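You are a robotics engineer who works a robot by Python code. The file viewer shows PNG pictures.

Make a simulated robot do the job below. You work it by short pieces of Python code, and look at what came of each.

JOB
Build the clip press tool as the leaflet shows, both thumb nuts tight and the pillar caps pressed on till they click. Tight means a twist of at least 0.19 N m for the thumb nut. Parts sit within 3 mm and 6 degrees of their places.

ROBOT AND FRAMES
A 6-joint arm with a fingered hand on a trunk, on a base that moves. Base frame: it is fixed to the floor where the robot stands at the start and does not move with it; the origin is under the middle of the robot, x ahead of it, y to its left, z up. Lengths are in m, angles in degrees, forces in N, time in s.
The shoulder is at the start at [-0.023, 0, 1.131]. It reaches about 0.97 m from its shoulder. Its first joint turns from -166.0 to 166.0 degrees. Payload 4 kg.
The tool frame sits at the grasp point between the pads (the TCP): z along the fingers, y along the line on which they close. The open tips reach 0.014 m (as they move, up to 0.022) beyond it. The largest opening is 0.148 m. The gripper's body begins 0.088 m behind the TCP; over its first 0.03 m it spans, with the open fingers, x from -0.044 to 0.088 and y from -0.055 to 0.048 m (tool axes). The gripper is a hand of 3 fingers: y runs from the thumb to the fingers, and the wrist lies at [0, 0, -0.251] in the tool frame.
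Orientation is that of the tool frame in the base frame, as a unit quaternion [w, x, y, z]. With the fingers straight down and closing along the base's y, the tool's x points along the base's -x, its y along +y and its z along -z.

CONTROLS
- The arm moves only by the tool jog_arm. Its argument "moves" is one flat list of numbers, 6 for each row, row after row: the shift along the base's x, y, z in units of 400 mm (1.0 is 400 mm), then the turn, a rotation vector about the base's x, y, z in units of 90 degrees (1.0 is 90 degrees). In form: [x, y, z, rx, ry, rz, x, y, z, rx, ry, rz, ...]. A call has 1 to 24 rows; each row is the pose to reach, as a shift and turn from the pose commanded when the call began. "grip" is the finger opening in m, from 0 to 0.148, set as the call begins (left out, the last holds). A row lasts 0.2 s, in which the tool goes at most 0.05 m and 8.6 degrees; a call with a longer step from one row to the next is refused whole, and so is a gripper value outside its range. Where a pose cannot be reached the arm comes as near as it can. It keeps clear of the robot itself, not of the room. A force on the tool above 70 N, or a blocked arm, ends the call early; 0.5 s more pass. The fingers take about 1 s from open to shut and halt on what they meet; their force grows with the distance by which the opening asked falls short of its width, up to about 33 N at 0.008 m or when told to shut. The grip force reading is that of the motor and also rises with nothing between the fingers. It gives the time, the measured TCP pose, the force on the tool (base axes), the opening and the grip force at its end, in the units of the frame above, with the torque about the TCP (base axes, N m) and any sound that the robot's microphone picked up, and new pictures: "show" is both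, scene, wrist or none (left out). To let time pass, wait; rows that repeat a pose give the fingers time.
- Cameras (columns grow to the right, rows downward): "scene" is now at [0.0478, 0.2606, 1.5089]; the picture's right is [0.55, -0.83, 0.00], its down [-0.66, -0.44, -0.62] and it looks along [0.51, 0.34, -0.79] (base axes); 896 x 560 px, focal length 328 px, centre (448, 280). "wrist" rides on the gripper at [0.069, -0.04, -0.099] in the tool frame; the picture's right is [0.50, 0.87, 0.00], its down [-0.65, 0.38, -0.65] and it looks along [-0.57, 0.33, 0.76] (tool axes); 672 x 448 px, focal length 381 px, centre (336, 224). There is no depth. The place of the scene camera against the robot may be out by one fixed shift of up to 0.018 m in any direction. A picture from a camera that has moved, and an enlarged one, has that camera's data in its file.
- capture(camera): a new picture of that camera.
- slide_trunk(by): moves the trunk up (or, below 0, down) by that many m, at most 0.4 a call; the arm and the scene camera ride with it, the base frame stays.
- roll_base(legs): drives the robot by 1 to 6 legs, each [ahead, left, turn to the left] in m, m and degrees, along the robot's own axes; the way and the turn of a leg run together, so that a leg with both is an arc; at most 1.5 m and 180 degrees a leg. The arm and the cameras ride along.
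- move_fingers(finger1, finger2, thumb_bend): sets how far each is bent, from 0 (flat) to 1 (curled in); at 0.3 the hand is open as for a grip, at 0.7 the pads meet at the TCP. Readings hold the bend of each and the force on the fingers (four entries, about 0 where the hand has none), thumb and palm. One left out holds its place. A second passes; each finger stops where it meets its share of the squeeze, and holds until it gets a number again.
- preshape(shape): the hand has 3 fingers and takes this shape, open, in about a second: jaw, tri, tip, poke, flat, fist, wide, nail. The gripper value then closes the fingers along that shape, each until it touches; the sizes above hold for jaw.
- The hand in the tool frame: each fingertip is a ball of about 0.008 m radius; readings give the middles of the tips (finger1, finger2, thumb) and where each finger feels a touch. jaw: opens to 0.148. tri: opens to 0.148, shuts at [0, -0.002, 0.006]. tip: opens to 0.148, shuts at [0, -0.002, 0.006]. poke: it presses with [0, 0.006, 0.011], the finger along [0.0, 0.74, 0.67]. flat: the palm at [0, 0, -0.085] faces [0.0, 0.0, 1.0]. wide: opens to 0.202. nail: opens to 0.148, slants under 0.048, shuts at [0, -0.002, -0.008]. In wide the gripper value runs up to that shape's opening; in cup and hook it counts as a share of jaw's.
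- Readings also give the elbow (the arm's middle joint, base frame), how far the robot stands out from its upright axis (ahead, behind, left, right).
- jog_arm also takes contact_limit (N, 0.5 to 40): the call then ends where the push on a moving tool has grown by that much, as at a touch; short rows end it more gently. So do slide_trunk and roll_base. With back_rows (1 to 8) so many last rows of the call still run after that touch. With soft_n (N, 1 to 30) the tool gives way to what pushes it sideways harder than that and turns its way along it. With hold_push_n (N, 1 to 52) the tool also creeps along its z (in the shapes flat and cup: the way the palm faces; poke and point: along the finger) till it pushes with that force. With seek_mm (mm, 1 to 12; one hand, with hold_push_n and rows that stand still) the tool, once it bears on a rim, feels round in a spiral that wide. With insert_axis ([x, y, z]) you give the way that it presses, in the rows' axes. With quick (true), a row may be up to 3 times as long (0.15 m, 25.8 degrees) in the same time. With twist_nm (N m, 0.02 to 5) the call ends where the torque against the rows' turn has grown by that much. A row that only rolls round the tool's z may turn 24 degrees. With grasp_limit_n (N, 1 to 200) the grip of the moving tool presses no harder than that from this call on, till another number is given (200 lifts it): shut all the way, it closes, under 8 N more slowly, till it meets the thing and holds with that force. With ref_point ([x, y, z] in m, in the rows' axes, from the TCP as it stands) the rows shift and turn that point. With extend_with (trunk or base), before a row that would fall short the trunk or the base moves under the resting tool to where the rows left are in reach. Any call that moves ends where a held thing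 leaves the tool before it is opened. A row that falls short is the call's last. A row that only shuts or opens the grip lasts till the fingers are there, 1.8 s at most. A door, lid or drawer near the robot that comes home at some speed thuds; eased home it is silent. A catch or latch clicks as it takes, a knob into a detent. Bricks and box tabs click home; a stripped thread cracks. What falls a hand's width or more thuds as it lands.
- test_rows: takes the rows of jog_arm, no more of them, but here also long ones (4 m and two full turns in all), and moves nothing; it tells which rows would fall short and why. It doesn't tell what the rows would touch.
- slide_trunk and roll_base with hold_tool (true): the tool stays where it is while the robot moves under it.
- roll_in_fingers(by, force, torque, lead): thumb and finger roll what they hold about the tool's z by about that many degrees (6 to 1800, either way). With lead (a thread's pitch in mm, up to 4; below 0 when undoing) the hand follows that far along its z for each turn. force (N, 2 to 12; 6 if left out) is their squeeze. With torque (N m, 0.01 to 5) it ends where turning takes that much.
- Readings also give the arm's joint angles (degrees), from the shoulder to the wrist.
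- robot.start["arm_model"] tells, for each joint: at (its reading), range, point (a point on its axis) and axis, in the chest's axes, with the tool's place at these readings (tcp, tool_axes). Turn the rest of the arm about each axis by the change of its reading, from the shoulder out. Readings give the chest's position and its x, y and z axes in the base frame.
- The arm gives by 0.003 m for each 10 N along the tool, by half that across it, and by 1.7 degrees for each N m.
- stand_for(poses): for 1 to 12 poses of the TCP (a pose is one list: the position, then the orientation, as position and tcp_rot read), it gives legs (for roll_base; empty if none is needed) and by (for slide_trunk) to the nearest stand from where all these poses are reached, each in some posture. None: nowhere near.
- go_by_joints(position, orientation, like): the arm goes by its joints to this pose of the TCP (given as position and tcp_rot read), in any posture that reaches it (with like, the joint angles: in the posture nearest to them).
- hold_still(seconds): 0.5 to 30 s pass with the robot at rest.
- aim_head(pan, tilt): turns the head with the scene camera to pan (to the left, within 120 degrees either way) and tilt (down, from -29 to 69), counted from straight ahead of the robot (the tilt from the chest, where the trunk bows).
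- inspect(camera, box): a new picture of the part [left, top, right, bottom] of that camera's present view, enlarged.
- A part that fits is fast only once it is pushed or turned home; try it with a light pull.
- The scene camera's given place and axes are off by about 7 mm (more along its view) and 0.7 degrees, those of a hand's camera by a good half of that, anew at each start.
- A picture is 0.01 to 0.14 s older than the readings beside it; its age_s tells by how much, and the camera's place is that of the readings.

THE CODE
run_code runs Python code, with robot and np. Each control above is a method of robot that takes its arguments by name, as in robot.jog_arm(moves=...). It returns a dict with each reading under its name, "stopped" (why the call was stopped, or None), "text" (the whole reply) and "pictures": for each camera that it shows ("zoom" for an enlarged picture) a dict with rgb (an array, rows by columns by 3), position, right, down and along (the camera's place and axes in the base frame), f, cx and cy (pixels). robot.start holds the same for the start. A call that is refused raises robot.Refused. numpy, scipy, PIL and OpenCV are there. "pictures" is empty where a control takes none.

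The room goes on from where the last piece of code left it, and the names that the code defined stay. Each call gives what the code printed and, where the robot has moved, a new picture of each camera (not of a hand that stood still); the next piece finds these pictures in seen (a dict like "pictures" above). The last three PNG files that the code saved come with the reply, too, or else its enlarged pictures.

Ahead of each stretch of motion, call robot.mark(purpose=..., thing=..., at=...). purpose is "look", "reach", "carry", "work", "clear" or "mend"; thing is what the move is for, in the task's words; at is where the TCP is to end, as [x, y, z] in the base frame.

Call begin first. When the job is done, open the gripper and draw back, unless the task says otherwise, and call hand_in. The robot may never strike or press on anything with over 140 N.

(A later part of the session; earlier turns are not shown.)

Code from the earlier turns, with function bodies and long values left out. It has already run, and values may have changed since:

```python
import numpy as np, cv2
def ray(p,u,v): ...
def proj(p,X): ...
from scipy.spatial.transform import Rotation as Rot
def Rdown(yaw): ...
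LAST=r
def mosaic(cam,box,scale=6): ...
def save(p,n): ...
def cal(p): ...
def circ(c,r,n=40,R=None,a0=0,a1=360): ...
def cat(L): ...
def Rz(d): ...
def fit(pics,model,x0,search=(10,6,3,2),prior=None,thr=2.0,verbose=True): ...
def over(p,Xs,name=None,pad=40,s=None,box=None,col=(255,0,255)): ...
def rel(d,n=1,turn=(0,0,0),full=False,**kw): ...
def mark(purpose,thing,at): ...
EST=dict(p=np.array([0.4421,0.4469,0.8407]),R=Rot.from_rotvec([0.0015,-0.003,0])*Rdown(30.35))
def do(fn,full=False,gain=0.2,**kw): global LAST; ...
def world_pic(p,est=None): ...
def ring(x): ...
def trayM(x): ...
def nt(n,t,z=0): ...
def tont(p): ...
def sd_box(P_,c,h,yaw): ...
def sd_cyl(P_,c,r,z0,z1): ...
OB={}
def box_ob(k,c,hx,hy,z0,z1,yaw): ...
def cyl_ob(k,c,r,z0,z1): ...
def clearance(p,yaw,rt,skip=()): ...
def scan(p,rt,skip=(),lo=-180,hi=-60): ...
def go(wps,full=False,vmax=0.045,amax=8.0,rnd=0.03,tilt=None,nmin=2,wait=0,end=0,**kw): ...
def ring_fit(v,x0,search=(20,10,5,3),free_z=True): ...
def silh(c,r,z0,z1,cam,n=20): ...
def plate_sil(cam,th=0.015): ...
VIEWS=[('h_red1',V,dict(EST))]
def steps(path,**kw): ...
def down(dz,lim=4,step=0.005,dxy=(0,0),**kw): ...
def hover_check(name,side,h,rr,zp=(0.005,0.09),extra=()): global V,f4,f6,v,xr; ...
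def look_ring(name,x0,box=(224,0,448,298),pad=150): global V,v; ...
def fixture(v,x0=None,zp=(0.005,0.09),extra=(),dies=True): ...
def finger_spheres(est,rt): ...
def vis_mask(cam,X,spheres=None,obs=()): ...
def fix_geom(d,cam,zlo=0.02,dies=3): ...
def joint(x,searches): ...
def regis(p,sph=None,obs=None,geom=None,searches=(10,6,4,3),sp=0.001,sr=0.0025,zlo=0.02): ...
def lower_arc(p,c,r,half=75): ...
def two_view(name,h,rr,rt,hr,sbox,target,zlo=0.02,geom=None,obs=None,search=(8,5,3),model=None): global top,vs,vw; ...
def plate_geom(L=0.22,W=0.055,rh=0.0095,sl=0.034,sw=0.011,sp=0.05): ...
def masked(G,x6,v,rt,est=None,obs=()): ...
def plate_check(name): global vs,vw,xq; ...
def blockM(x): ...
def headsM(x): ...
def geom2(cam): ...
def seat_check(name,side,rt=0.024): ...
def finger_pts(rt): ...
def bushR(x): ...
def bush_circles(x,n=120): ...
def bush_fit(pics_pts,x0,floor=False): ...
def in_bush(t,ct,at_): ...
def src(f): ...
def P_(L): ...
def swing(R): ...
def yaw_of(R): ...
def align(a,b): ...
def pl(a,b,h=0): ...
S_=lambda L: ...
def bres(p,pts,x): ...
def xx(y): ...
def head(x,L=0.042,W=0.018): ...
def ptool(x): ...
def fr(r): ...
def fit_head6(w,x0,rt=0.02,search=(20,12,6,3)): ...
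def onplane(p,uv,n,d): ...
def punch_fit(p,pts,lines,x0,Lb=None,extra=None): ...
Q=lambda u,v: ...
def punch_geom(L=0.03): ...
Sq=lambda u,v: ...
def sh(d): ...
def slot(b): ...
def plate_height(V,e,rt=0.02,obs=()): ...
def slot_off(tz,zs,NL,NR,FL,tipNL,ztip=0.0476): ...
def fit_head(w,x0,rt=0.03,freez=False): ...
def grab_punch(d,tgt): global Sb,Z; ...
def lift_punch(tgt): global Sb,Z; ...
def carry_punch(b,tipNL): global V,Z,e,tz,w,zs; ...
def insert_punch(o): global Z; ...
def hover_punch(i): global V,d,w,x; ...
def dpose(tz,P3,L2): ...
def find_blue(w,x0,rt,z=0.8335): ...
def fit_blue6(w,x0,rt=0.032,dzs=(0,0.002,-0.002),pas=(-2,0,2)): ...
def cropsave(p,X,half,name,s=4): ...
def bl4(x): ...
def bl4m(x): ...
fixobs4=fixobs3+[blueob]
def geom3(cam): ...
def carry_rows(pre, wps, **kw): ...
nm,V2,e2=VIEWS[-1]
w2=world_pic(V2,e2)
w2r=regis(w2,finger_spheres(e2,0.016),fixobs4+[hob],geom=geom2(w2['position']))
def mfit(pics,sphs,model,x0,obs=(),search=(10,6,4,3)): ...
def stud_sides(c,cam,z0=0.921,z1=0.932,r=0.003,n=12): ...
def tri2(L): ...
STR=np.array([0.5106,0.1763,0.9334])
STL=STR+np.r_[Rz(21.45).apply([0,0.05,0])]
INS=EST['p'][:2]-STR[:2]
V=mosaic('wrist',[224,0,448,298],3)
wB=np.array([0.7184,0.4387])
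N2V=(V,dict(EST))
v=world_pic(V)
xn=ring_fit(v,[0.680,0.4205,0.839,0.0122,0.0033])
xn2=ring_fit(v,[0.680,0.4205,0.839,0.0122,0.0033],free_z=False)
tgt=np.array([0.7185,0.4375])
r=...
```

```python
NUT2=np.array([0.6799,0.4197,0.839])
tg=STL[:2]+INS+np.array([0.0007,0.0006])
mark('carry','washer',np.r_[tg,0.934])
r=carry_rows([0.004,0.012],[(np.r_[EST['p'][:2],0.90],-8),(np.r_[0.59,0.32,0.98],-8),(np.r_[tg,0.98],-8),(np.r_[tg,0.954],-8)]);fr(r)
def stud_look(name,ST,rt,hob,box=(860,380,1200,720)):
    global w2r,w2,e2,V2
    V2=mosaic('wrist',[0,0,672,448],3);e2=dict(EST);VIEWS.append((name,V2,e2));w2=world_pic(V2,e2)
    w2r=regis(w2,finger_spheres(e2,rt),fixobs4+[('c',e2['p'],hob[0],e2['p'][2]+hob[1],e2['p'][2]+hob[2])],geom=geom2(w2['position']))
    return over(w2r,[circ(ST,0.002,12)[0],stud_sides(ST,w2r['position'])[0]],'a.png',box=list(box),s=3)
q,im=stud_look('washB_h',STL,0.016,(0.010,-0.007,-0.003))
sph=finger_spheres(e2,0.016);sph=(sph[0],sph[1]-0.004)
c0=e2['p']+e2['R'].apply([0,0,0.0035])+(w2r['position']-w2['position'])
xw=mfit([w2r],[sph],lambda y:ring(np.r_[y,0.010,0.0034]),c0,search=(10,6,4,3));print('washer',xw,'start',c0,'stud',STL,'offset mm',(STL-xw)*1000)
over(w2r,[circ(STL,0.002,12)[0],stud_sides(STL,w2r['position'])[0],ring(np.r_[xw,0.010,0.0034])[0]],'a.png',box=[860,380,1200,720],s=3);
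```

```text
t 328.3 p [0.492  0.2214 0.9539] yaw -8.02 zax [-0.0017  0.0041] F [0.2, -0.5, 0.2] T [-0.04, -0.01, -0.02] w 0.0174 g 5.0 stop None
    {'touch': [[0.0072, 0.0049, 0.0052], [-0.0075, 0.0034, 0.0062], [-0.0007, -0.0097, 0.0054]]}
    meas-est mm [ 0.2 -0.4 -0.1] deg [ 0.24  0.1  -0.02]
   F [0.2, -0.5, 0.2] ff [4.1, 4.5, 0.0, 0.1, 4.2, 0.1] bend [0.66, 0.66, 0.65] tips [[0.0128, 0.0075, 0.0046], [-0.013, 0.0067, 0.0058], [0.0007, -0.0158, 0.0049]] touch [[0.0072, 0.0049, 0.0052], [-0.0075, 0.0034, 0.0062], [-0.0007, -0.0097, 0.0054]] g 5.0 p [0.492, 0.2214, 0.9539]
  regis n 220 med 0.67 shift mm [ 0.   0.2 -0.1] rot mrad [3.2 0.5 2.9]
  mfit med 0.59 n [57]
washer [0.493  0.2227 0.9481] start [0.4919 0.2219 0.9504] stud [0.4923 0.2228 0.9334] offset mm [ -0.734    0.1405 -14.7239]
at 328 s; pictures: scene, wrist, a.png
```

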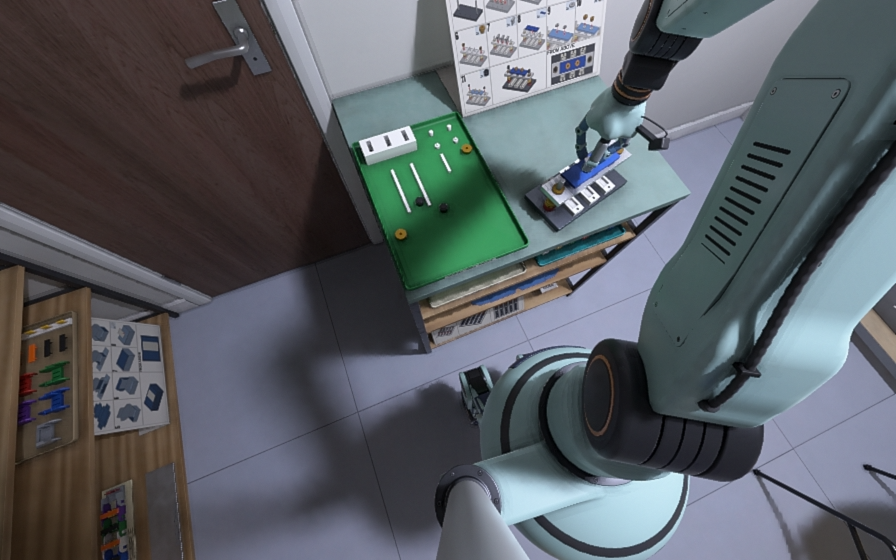

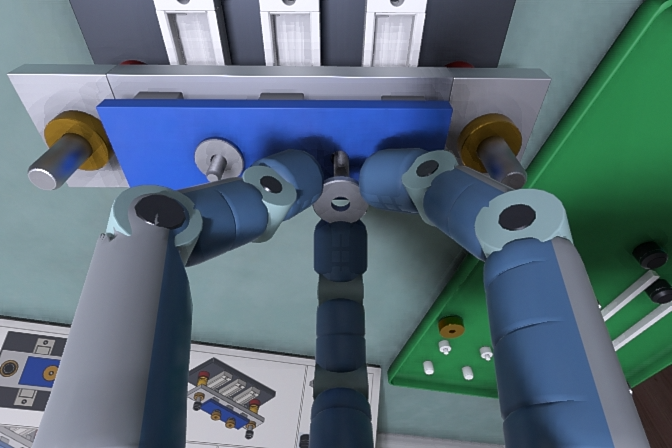

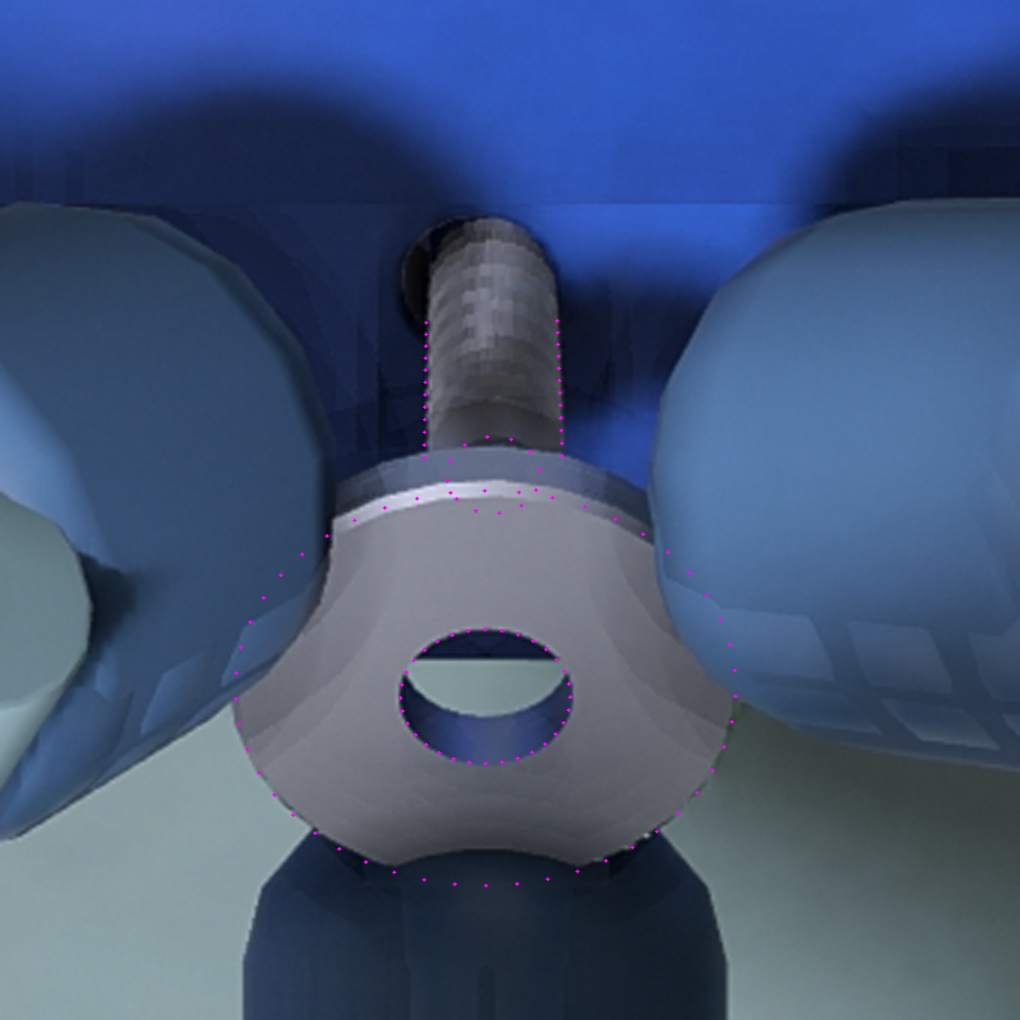

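```python
r=down(EST['p'][2]-0.9342,lim=2.5,step=0.005,dxy=(0.0001,0.0004));fr(r)
V=mosaic('wrist',[224,0,448,298],3);VIEWS.append(('washB_on',V,dict(EST)))
save(cv2.resize(V['rgb'][300:800,100:600],(1000,1000),interpolation=cv2.INTER_CUBIC),'a.png')
OB.pop('washerA');OB.pop('washerB')
OB['pedA']=('c',np.array([0.712,0.488,0.83]),0.006,0.82,0.839);OB['pedB']=('c',np.array([0.7186,0.438,0.83]),0.006,0.82,0.839)
# rim near nut 2 from the hand picture
vv=world_pic(*N2V)
for uv in ((245,8),(243,60),(241,110)):
    pass
save(N2V[0]['rgb'][:500,:500],'b.png')
```

```text
t 329.6 p [0.492  0.2227 0.9343] yaw -8.02 zax [-0.0019  0.0021] F [0.9, 1.2, 0.2] T [0.01, 0.01, 0.01] w 0.0161 g 2.8 stop None
    {'touch': [[0.0023, 0.0018, 0.003], [-0.0034, 0.0022, 0.0035], None]}
    tips [[0.0091, 0.004, 0.003], [-0.0075, 0.0046, 0.004], [-0.0005, -0.0119, 0.0028]] ff [0.6, 2.0, 0.0, 0.1, 0.1, 0.0] bend [0.7, 0.7, 0.66] J [24.9, 24.7, 0.0, 110.2, 5.1, 38.9, -110.5]
    meas-est mm [0.  0.6 0.1] deg [ 0.07  0.09 -0.02]
    went 19.7 of 19.8 mm
   F [0.9, 1.2, 0.2] ff [0.6, 2.0, 0.0, 0.1, 0.1, 0.0] bend [0.7, 0.7, 0.66] tips [[0.0091, 0.004, 0.003], [-0.0075, 0.0046, 0.004], [-0.0005, -0.0119, 0.0028]] touch [[0.0023, 0.0018, 0.003], [-0.0034, 0.0022, 0.0035], None] g 2.8 p [0.492, 0.2227, 0.9343]
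at 330 s; pictures: scene, wrist, a.png, b.png
```

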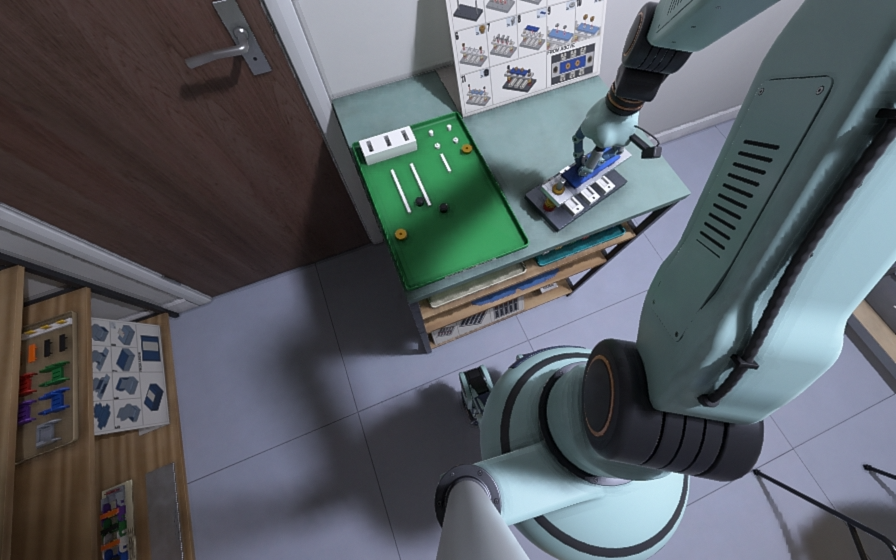

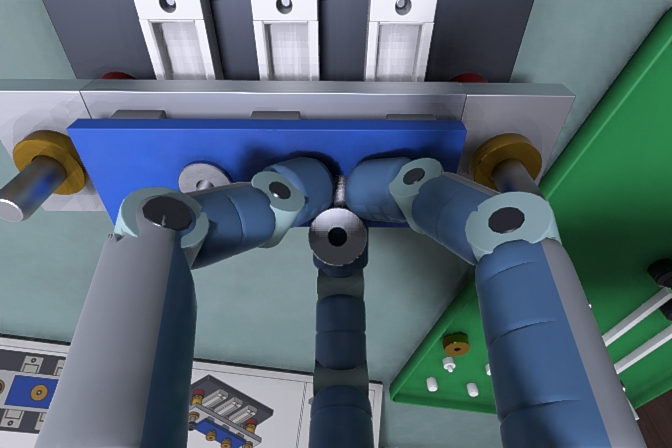

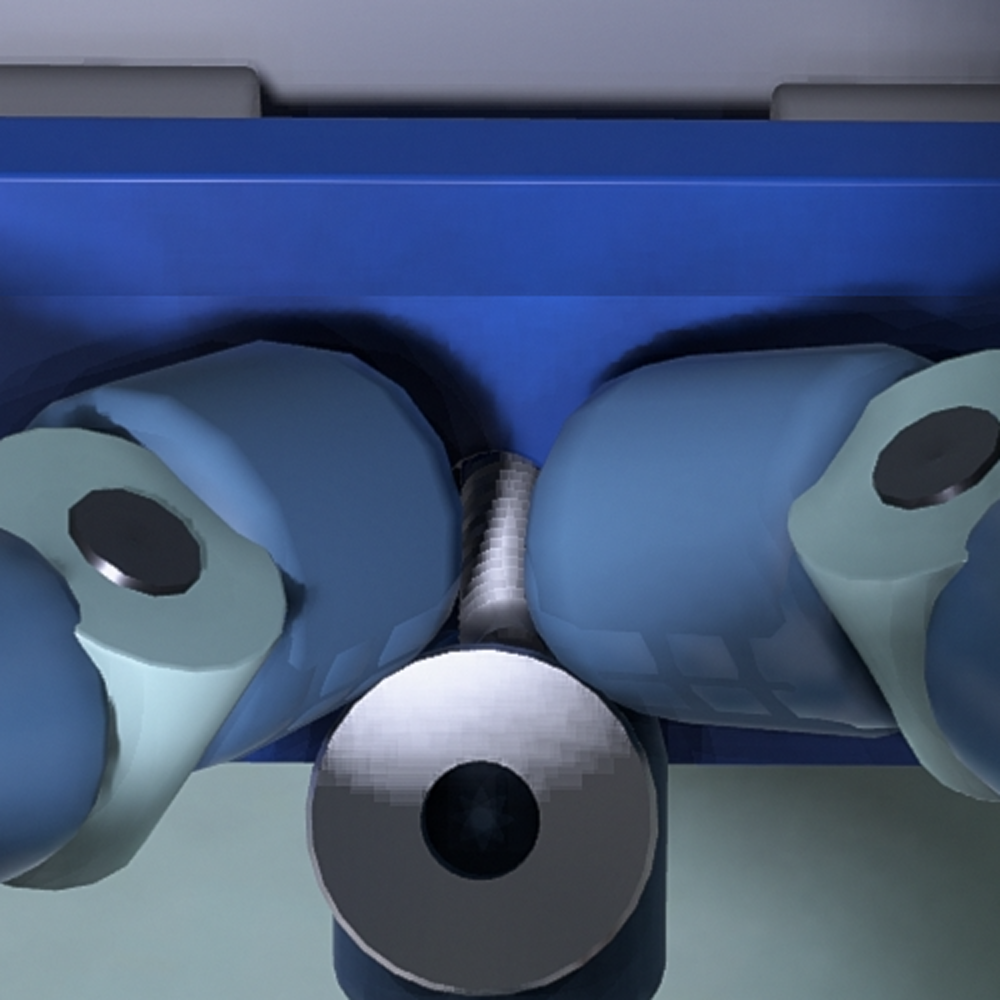

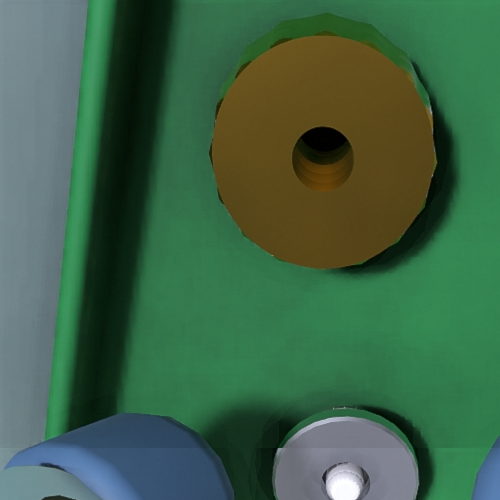

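```python
V=mosaic('wrist',[0,0,672,448],3);v=world_pic(V)
def ring6(x,ro=0.010,ri=0.0034):
    R=Rot.from_rotvec([x[3],x[4],0],degrees=True);return cat([circ(x[:3],ro,48,R),circ(x[:3],ri,32,R)])
uv=np.array([224*3+100+482/2,300+820/2]);o,d=ray(v,*uv);c=o+d*0.131/(d@v['along']);nrm=-d
ax=np.cross([0,0,1],nrm);ax=ax/np.linalg.norm(ax)*np.degrees(np.arccos(nrm[2]))
x=fit([v],ring6,np.r_[c,ax[:2]],search=(8,5,3));print(x,'tool',EST['R'].inv().apply(x[:3]-EST['p']),'stud',STL)
over(v,[ring6(x)[0],circ(STL,0.002,12)[0]],'a.png',box=[800,420,1250,870],s=2)
m=mosaic('scene',[520,110,669,203],6);s=cal(m)
u,w_=proj(s,x[:3]);over(s,[ring6(x)[0]],'b.png',box=[u-150,w_-150,u+150,w_+120],s=3);
r=LAST;print(r['text'][:1500])
```

```text
fit med 0.32 px, inl 67/80
[  0.4977   0.2236   0.9415  18.7036 -49.9882] tool [-0.0055  0.0022 -0.0072] stud [0.4923 0.2228 0.9334]
t: 329.6
position: [0.492, 0.2227, 0.9343]
tcp_rot: [-0.001, 0.07, 0.998, 0.001]
contact_force: [0.9, 1.2, 0.2]
ft_torque: [0.01, 0.01, 0.01]
gripper_width: 0.0161
grasp_force: 2.8
shape: tip
bend: [0.7, 0.7, 0.66]
finger forces: [0.6, 2.0, 0.0, 0.1, 0.1, 0.0]
fingertips: [[0.0091, 0.004, 0.003], [-0.0075, 0.0046, 0.004], [-0.0005, -0.0119, 0.0028]]
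touch: [[0.0023, 0.0018, 0.003], [-0.0034, 0.0022, 0.0035], -]
joint angles: [24.9, 24.7, 0.0, 110.2, 5.1, 38.9, -110.5]
elbow: [0.2746, 0.3374, 1.4333]
joints allow a turn about the tool's z of: [280.0, -60.0]
trunk travel left (down, up): [-0.28, 0.036]
robot x, y, heading: [0.0863, 0.415, 0.0]
stands out: [0.467, 0.274, 0.345, 0.26]
chest position: [0.0321, 0.4153, 1.1355]
chest axes: [[0.992, 0.0016, -0.1263], [-0.0016, 1.0, -0.0001], [0.1263, 0.0003, 0.992]]
head pan, tilt: [-15.1, 68.8]
at 330 s; pictures: a.png, b.png
```

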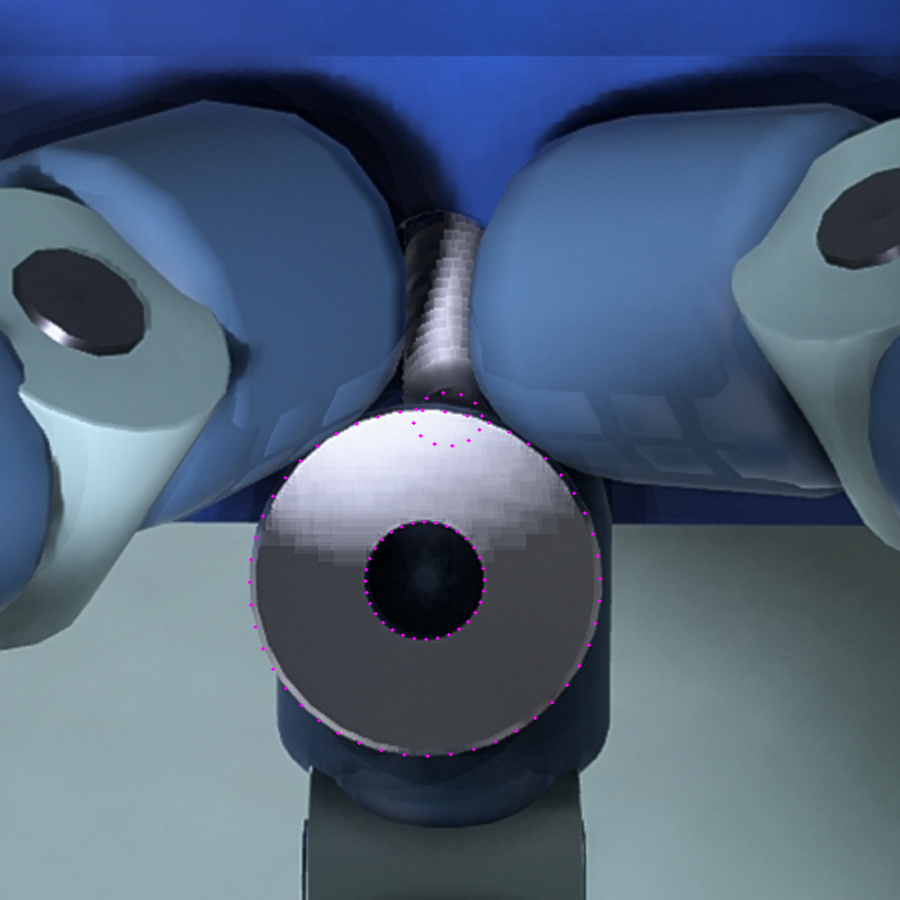

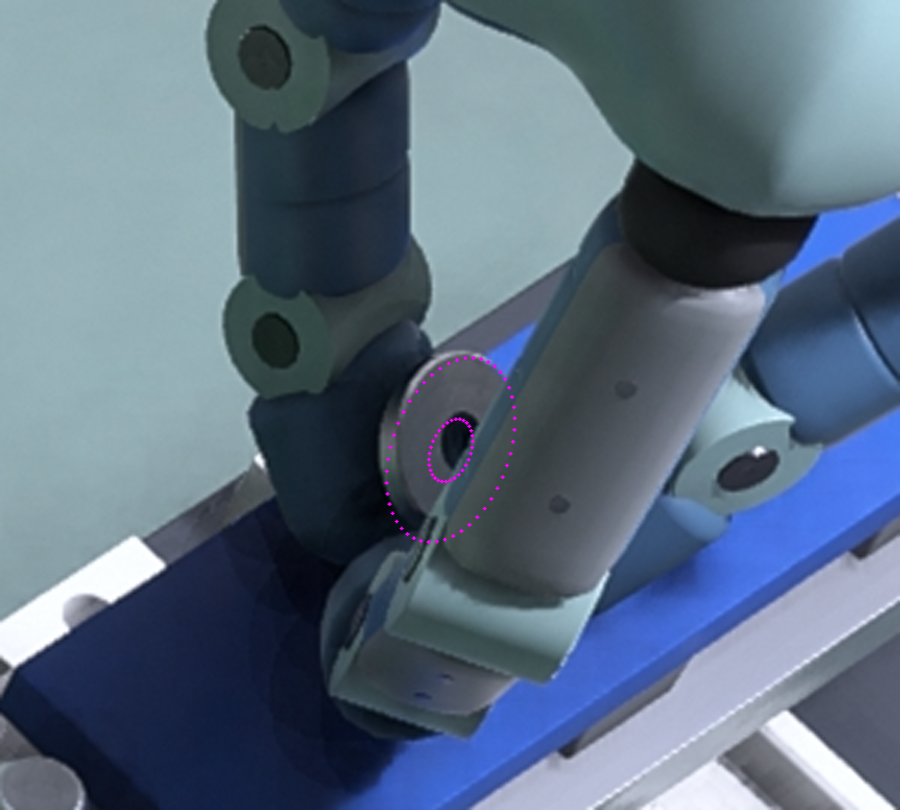

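```python
LAY=nt(0.512,0.385,0.84)[:2];print(LAY)
mark('mend','washer',np.r_[LAY,0.84])
r=rel([0,0,0.018],6);fr(r)
V=mosaic('wrist',[224,0,448,298],3)
save(cv2.resize(V['rgb'][300:850,100:600],(1000,1100),interpolation=cv2.INTER_CUBIC),'a.png')
```

```text
[0.4579 0.448 ]
t 331.3 p [0.4909 0.2224 0.953 ] yaw -8.02 zax [-0.0019  0.0021] F [0.5, 0.5, -0.7] T [0.0, -0.01, -0.02] w 0.0096 g 3.3 stop None
    {'touch': [None, [-0.0019, -0.0004, 0.0038], [-0.0029, -0.0062, 0.002]]}
    meas-est mm [-1.1  0.2  0.8] deg [ 0.06  0.07 -0.02]
   F [0.5, 0.5, -0.7] ff [0.1, 0.5, 0.1, 0.1, 0.4, 0.0] bend [0.7, 0.7, 0.67] tips [[0.0084, 0.0046, 0.0036], [-0.0069, 0.0045, 0.0048], [-0.0003, -0.0123, 0.0049]] touch [None, [-0.0019, -0.0004, 0.0038], [-0.0029, -0.0062, 0.002]] g 3.3 p [0.4909, 0.2224, 0.953]
at 331 s; pictures: scene, wrist, a.png
```

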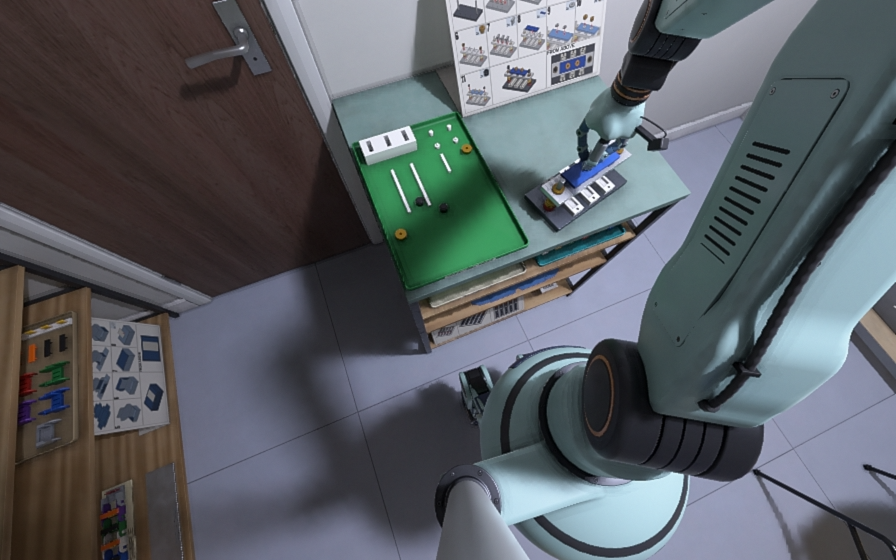

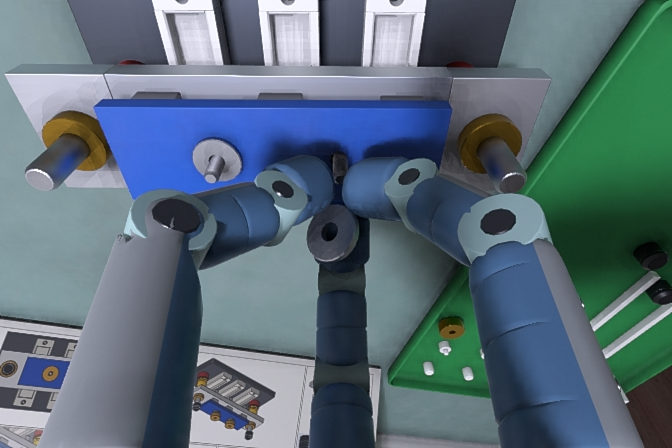

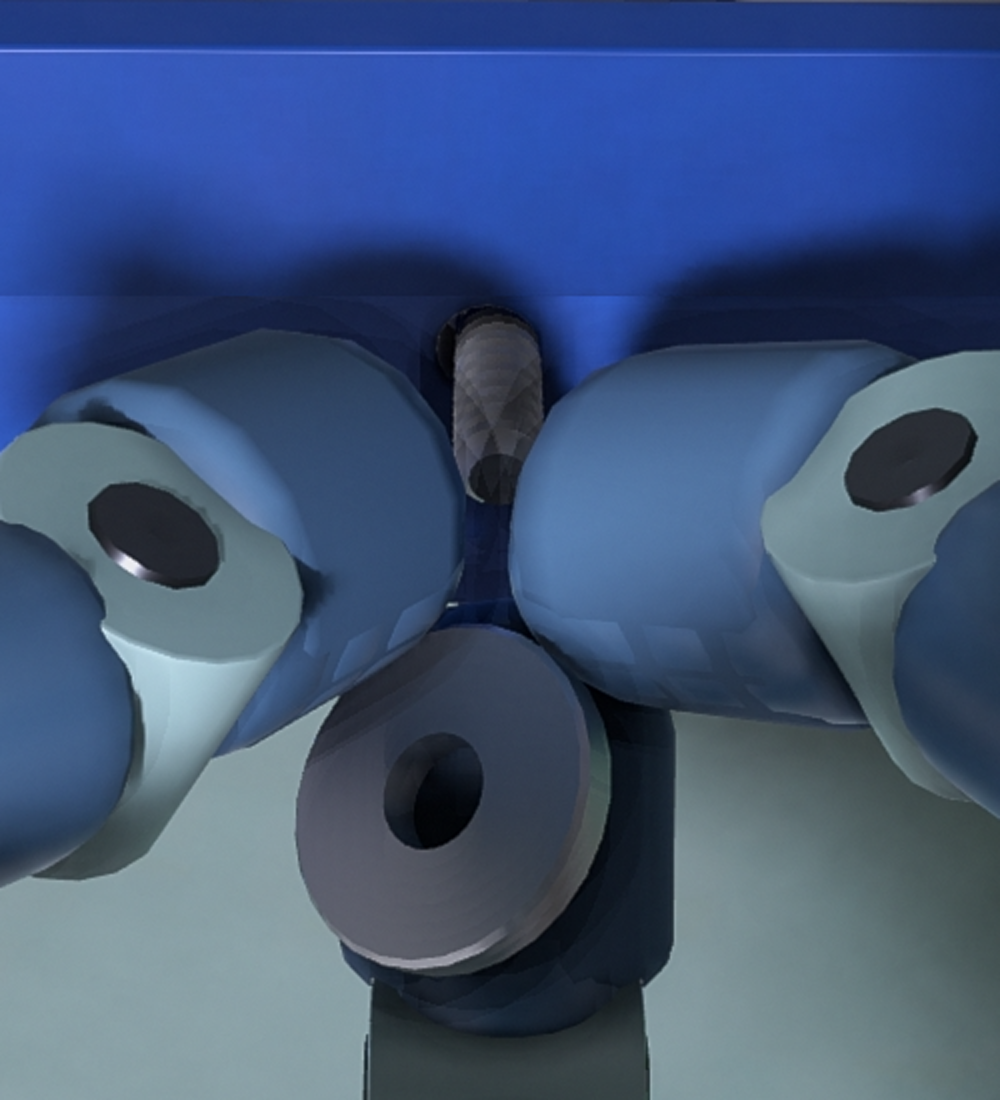

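```python
r=go([(np.r_[EST['p'][:2]+[-0.001,0.006],0.966],-8),(np.r_[0.472,0.345,0.962],-8),(np.r_[LAY,0.89],-8),(np.r_[LAY,0.848],-8)],vmax=0.026,amax=3.0,rnd=0.02);fr(r)
V=mosaic('wrist',[224,0,448,298],3)
save(cv2.resize(V['rgb'][300:850,100:600],(1000,1100),interpolation=cv2.INTER_CUBIC),'a.png')
```

```text
t 333.9 p [0.4617 0.4056 0.9191] yaw -8.26 zax [-0.0038  0.0023] F [0.6, 0.0, 0.0] T [0.01, -0.01, 0.0] w 0.0 g 5.1 stop stopped in row 11: the held thing left the tool; the commanded pose is now the measured one
   F [0.6, 0.0, 0.0] ff [0.0, 0.1, 0.1, 0.0, 0.0, 0.1] bend [0.71, 0.72, 0.7] tips [[0.0052, 0.0043, 0.0057], [-0.0022, 0.0031, 0.0049], [-0.0005, -0.0074, 0.006]] touch None g 5.1 p [0.4617, 0.4056, 0.9191]
at 334 s; pictures: scene, wrist, a.png
```

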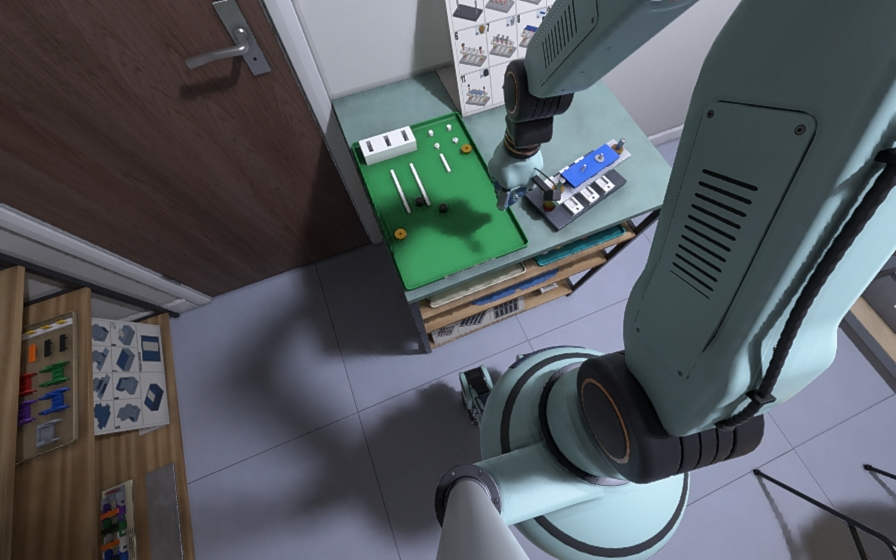

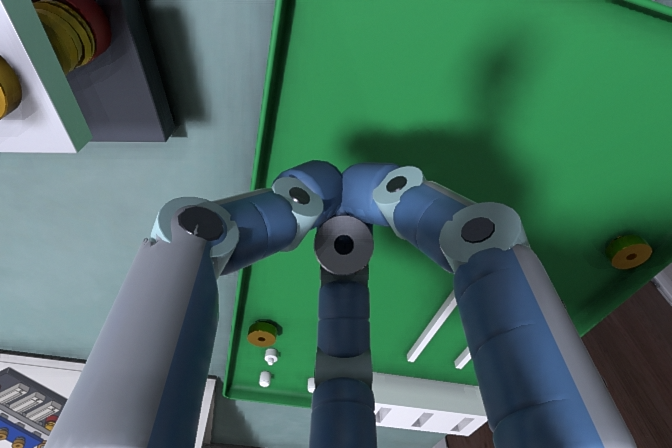

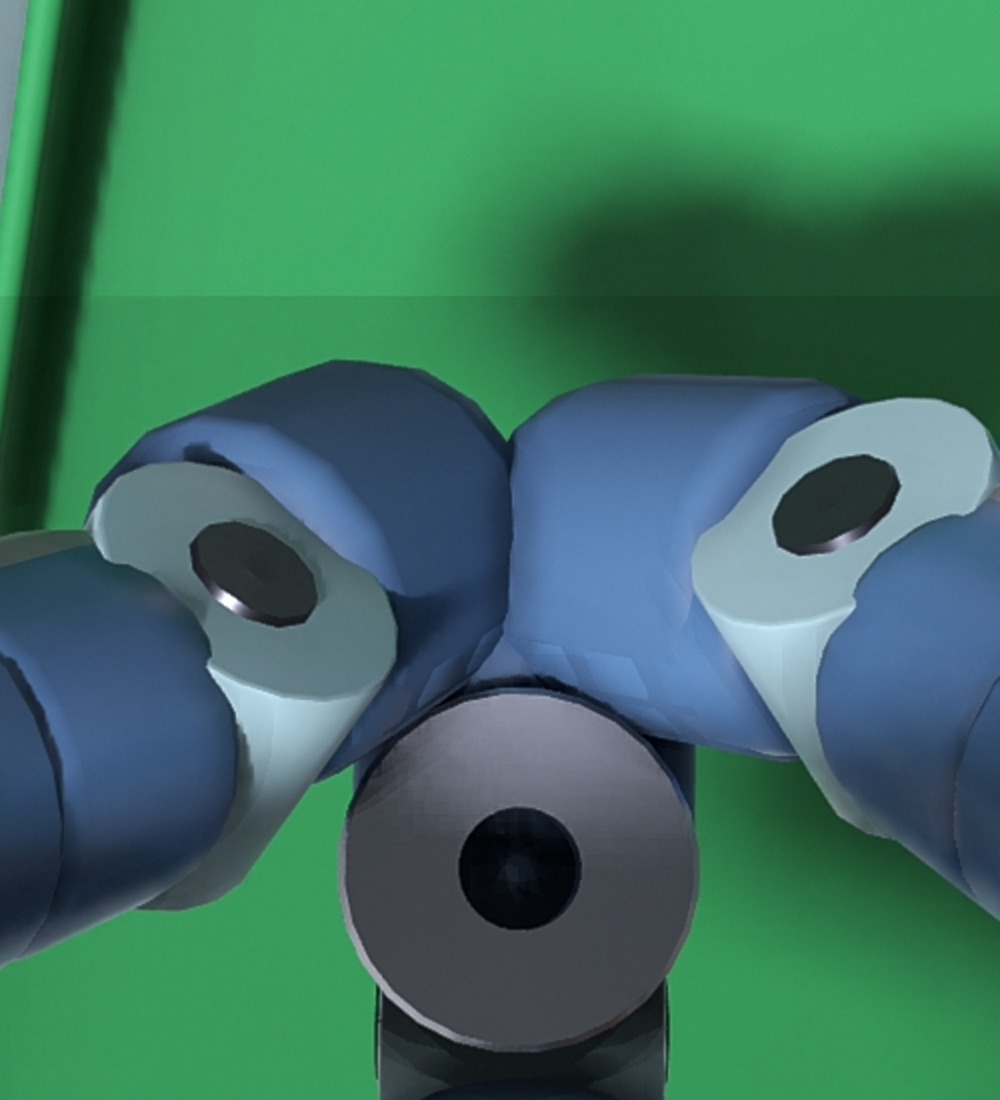

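```python
EST['R']=Rdown(-8)
r=go([(np.r_[LAY,0.885],-8),(np.r_[LAY,0.8405],-8)],vmax=0.018,amax=3.0,rnd=0.02);fr(r)
V=mosaic('wrist',[224,0,448,298],3)
save(cv2.resize(V['rgb'][300:850,100:600],(1000,1100),interpolation=cv2.INTER_CUBIC),'a.png')
```

```text
t 335.8 p [0.4582 0.4481 0.841 ] yaw -8.26 zax [-0.0058  0.0024] F [0.0, -0.5, -0.4] T [-0.02, -0.03, -0.02] w 0.0 g 5.3 stop None
    meas-est mm [0.3 0.1 0.5] deg [ 0.14  0.34 -0.26]
   F [0.0, -0.5, -0.4] ff [0.0, 0.0, 0.0, 0.0, 0.0, 0.0] bend [0.71, 0.72, 0.7] tips [[0.0052, 0.0043, 0.0057], [-0.0022, 0.0031, 0.0049], [-0.0005, -0.0074, 0.006]] touch None g 5.3 p [0.4582, 0.4481, 0.841]
at 336 s; pictures: scene, wrist, a.png
```

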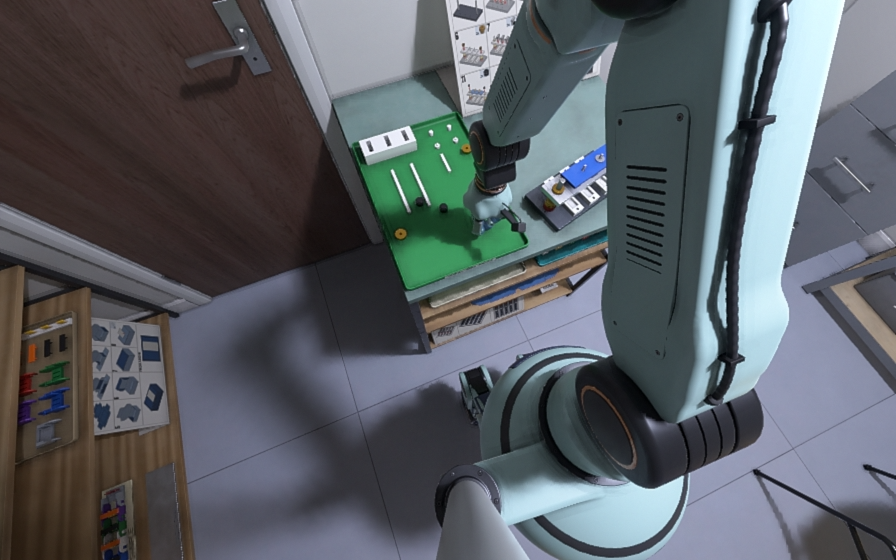

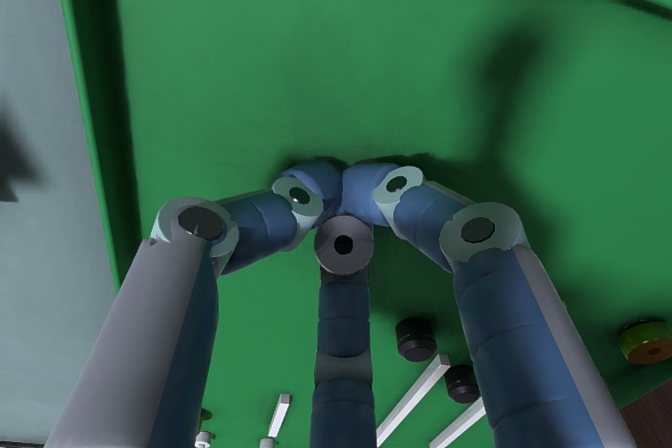

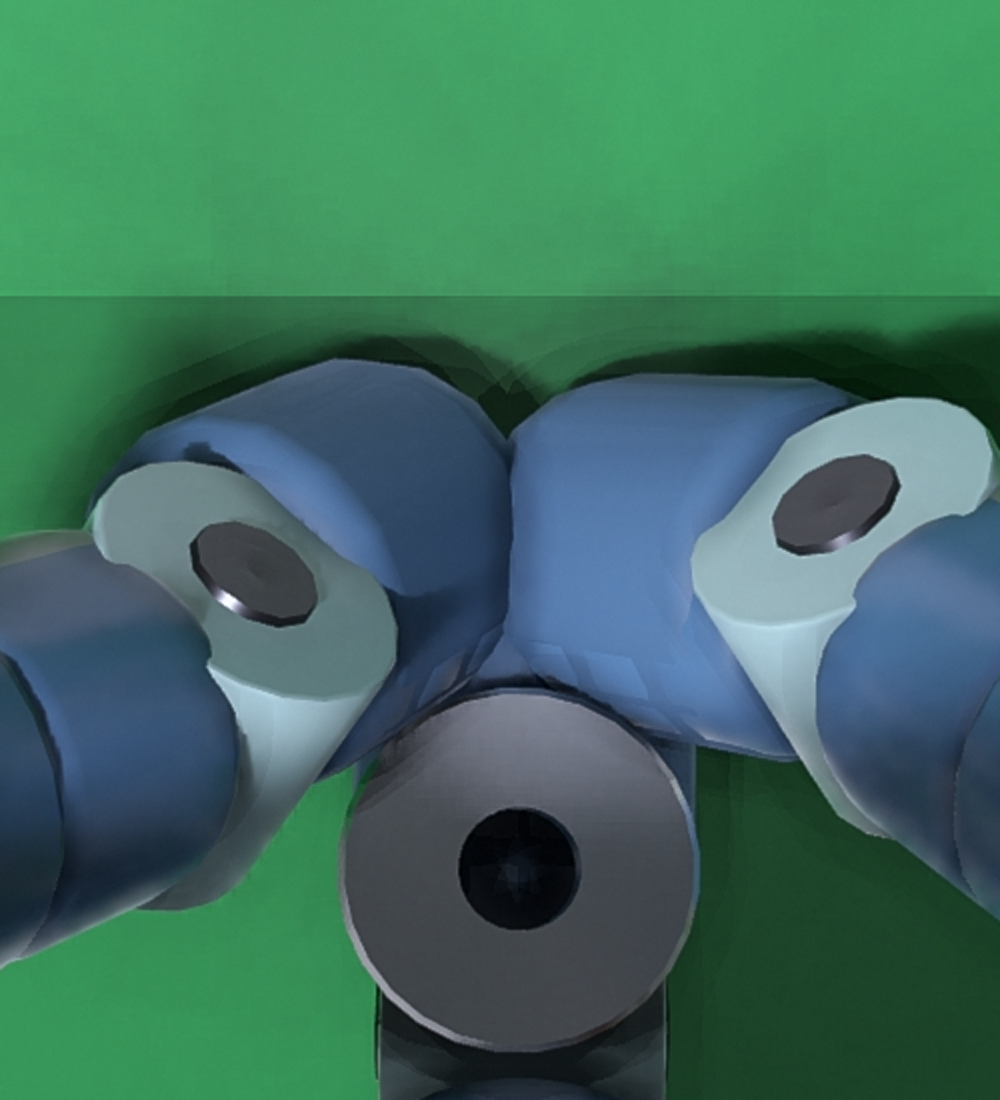

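```python
r=rel([0,0,0],1,grip=0.013);fr(r)
V=mosaic('wrist',[224,0,448,298],3)
save(cv2.resize(V['rgb'][300:850,100:600],(1000,1100),interpolation=cv2.INTER_CUBIC),'a.png')
```

```text
t 336.8 p [0.458  0.4481 0.8413] yaw -8.26 zax [-0.0038  0.0023] F [1.0, -0.2, 0.0] T [-0.03, 0.0, 0.0] w 0.013 g 0.2 stop None
    {'mean force': [0.16, -0.01, 0.13]}
    meas-est mm [0.  0.1 0.7] deg [ 0.1   0.15 -0.21]
   F [1.0, -0.2, 0.0] ff [0.0, 0.1, 0.1, 0.1, 0.0, 0.1] bend [0.67, 0.67, 0.67] tips [[0.0134, 0.0063, 0.0067], [-0.0122, 0.0065, 0.0059], [0.0003, -0.0144, 0.0055]] touch None g 0.2 p [0.458, 0.4481, 0.8413]
at 337 s; pictures: scene, wrist, a.png
```

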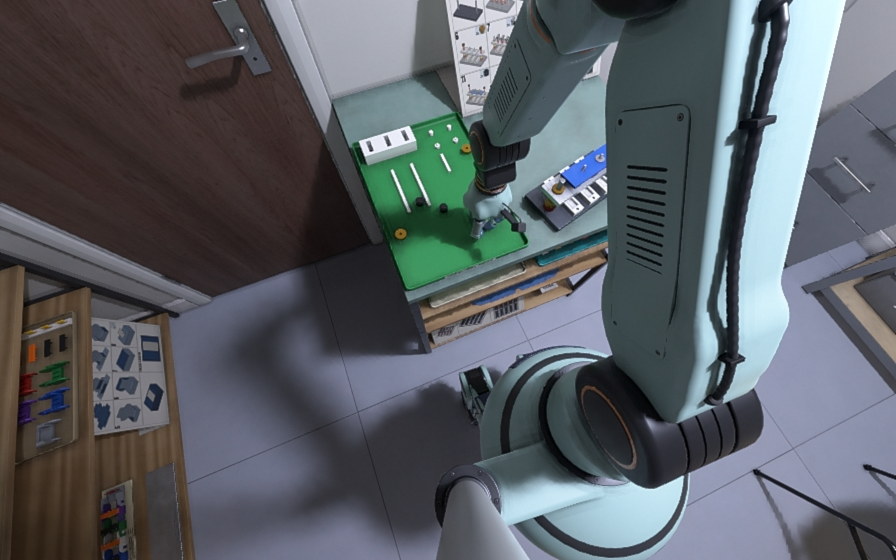

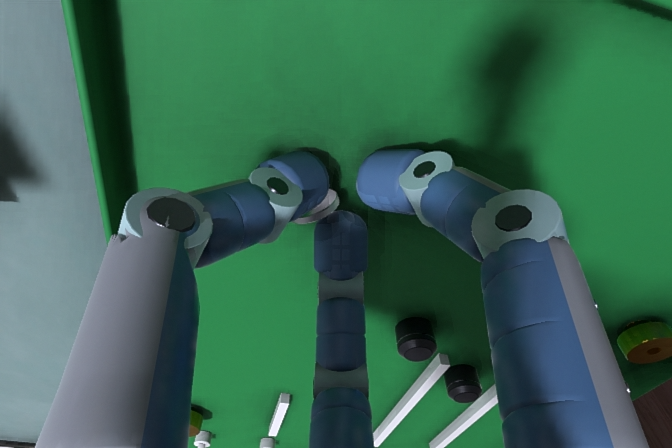

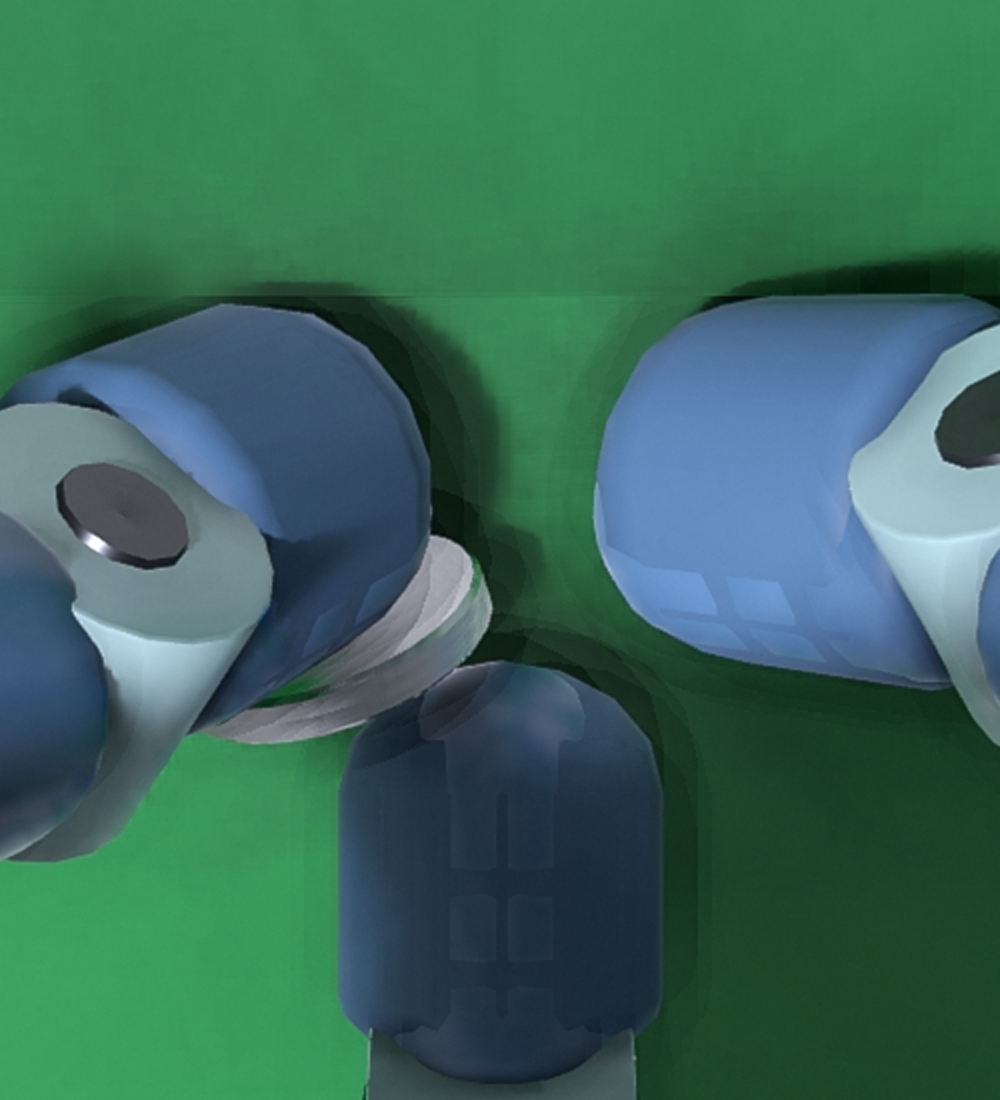

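```python
mv=[0]*6+[0]*6+[0,0,0.010/0.4,0,0,0]+[0,0,0.025/0.4,0,0,0]+[0,0,0.032/0.4,0,0,0]
r=do(robot.jog_arm,moves=[float(x) for x in mv],grip=0.05);fr(r)
V=mosaic('wrist',[224,0,448,298],3)
save(V['rgb'],'a.png')
```

```text
t 338.9 p [0.4574 0.4465 0.874 ] yaw -8.26 zax [-0.0038  0.0023] F [0.9, -0.3, 0.2] T [-0.06, -0.01, -0.06] w 0.0506 g 0.0 stop None
    meas-est mm [-0.6 -1.5  1.3] deg [ 0.08  0.12 -0.17]
   F [0.9, -0.3, 0.2] ff [0.1, 0.0, 0.1, 0.1, 0.0, 0.0] bend [0.57, 0.57, 0.56] tips [[0.0291, 0.0176, 0.0056], [-0.0285, 0.0157, 0.0051], [-0.0001, -0.033, 0.0053]] touch None g 0.0 p [0.4574, 0.4465, 0.874]
at 339 s; pictures: scene, wrist, a.png
```

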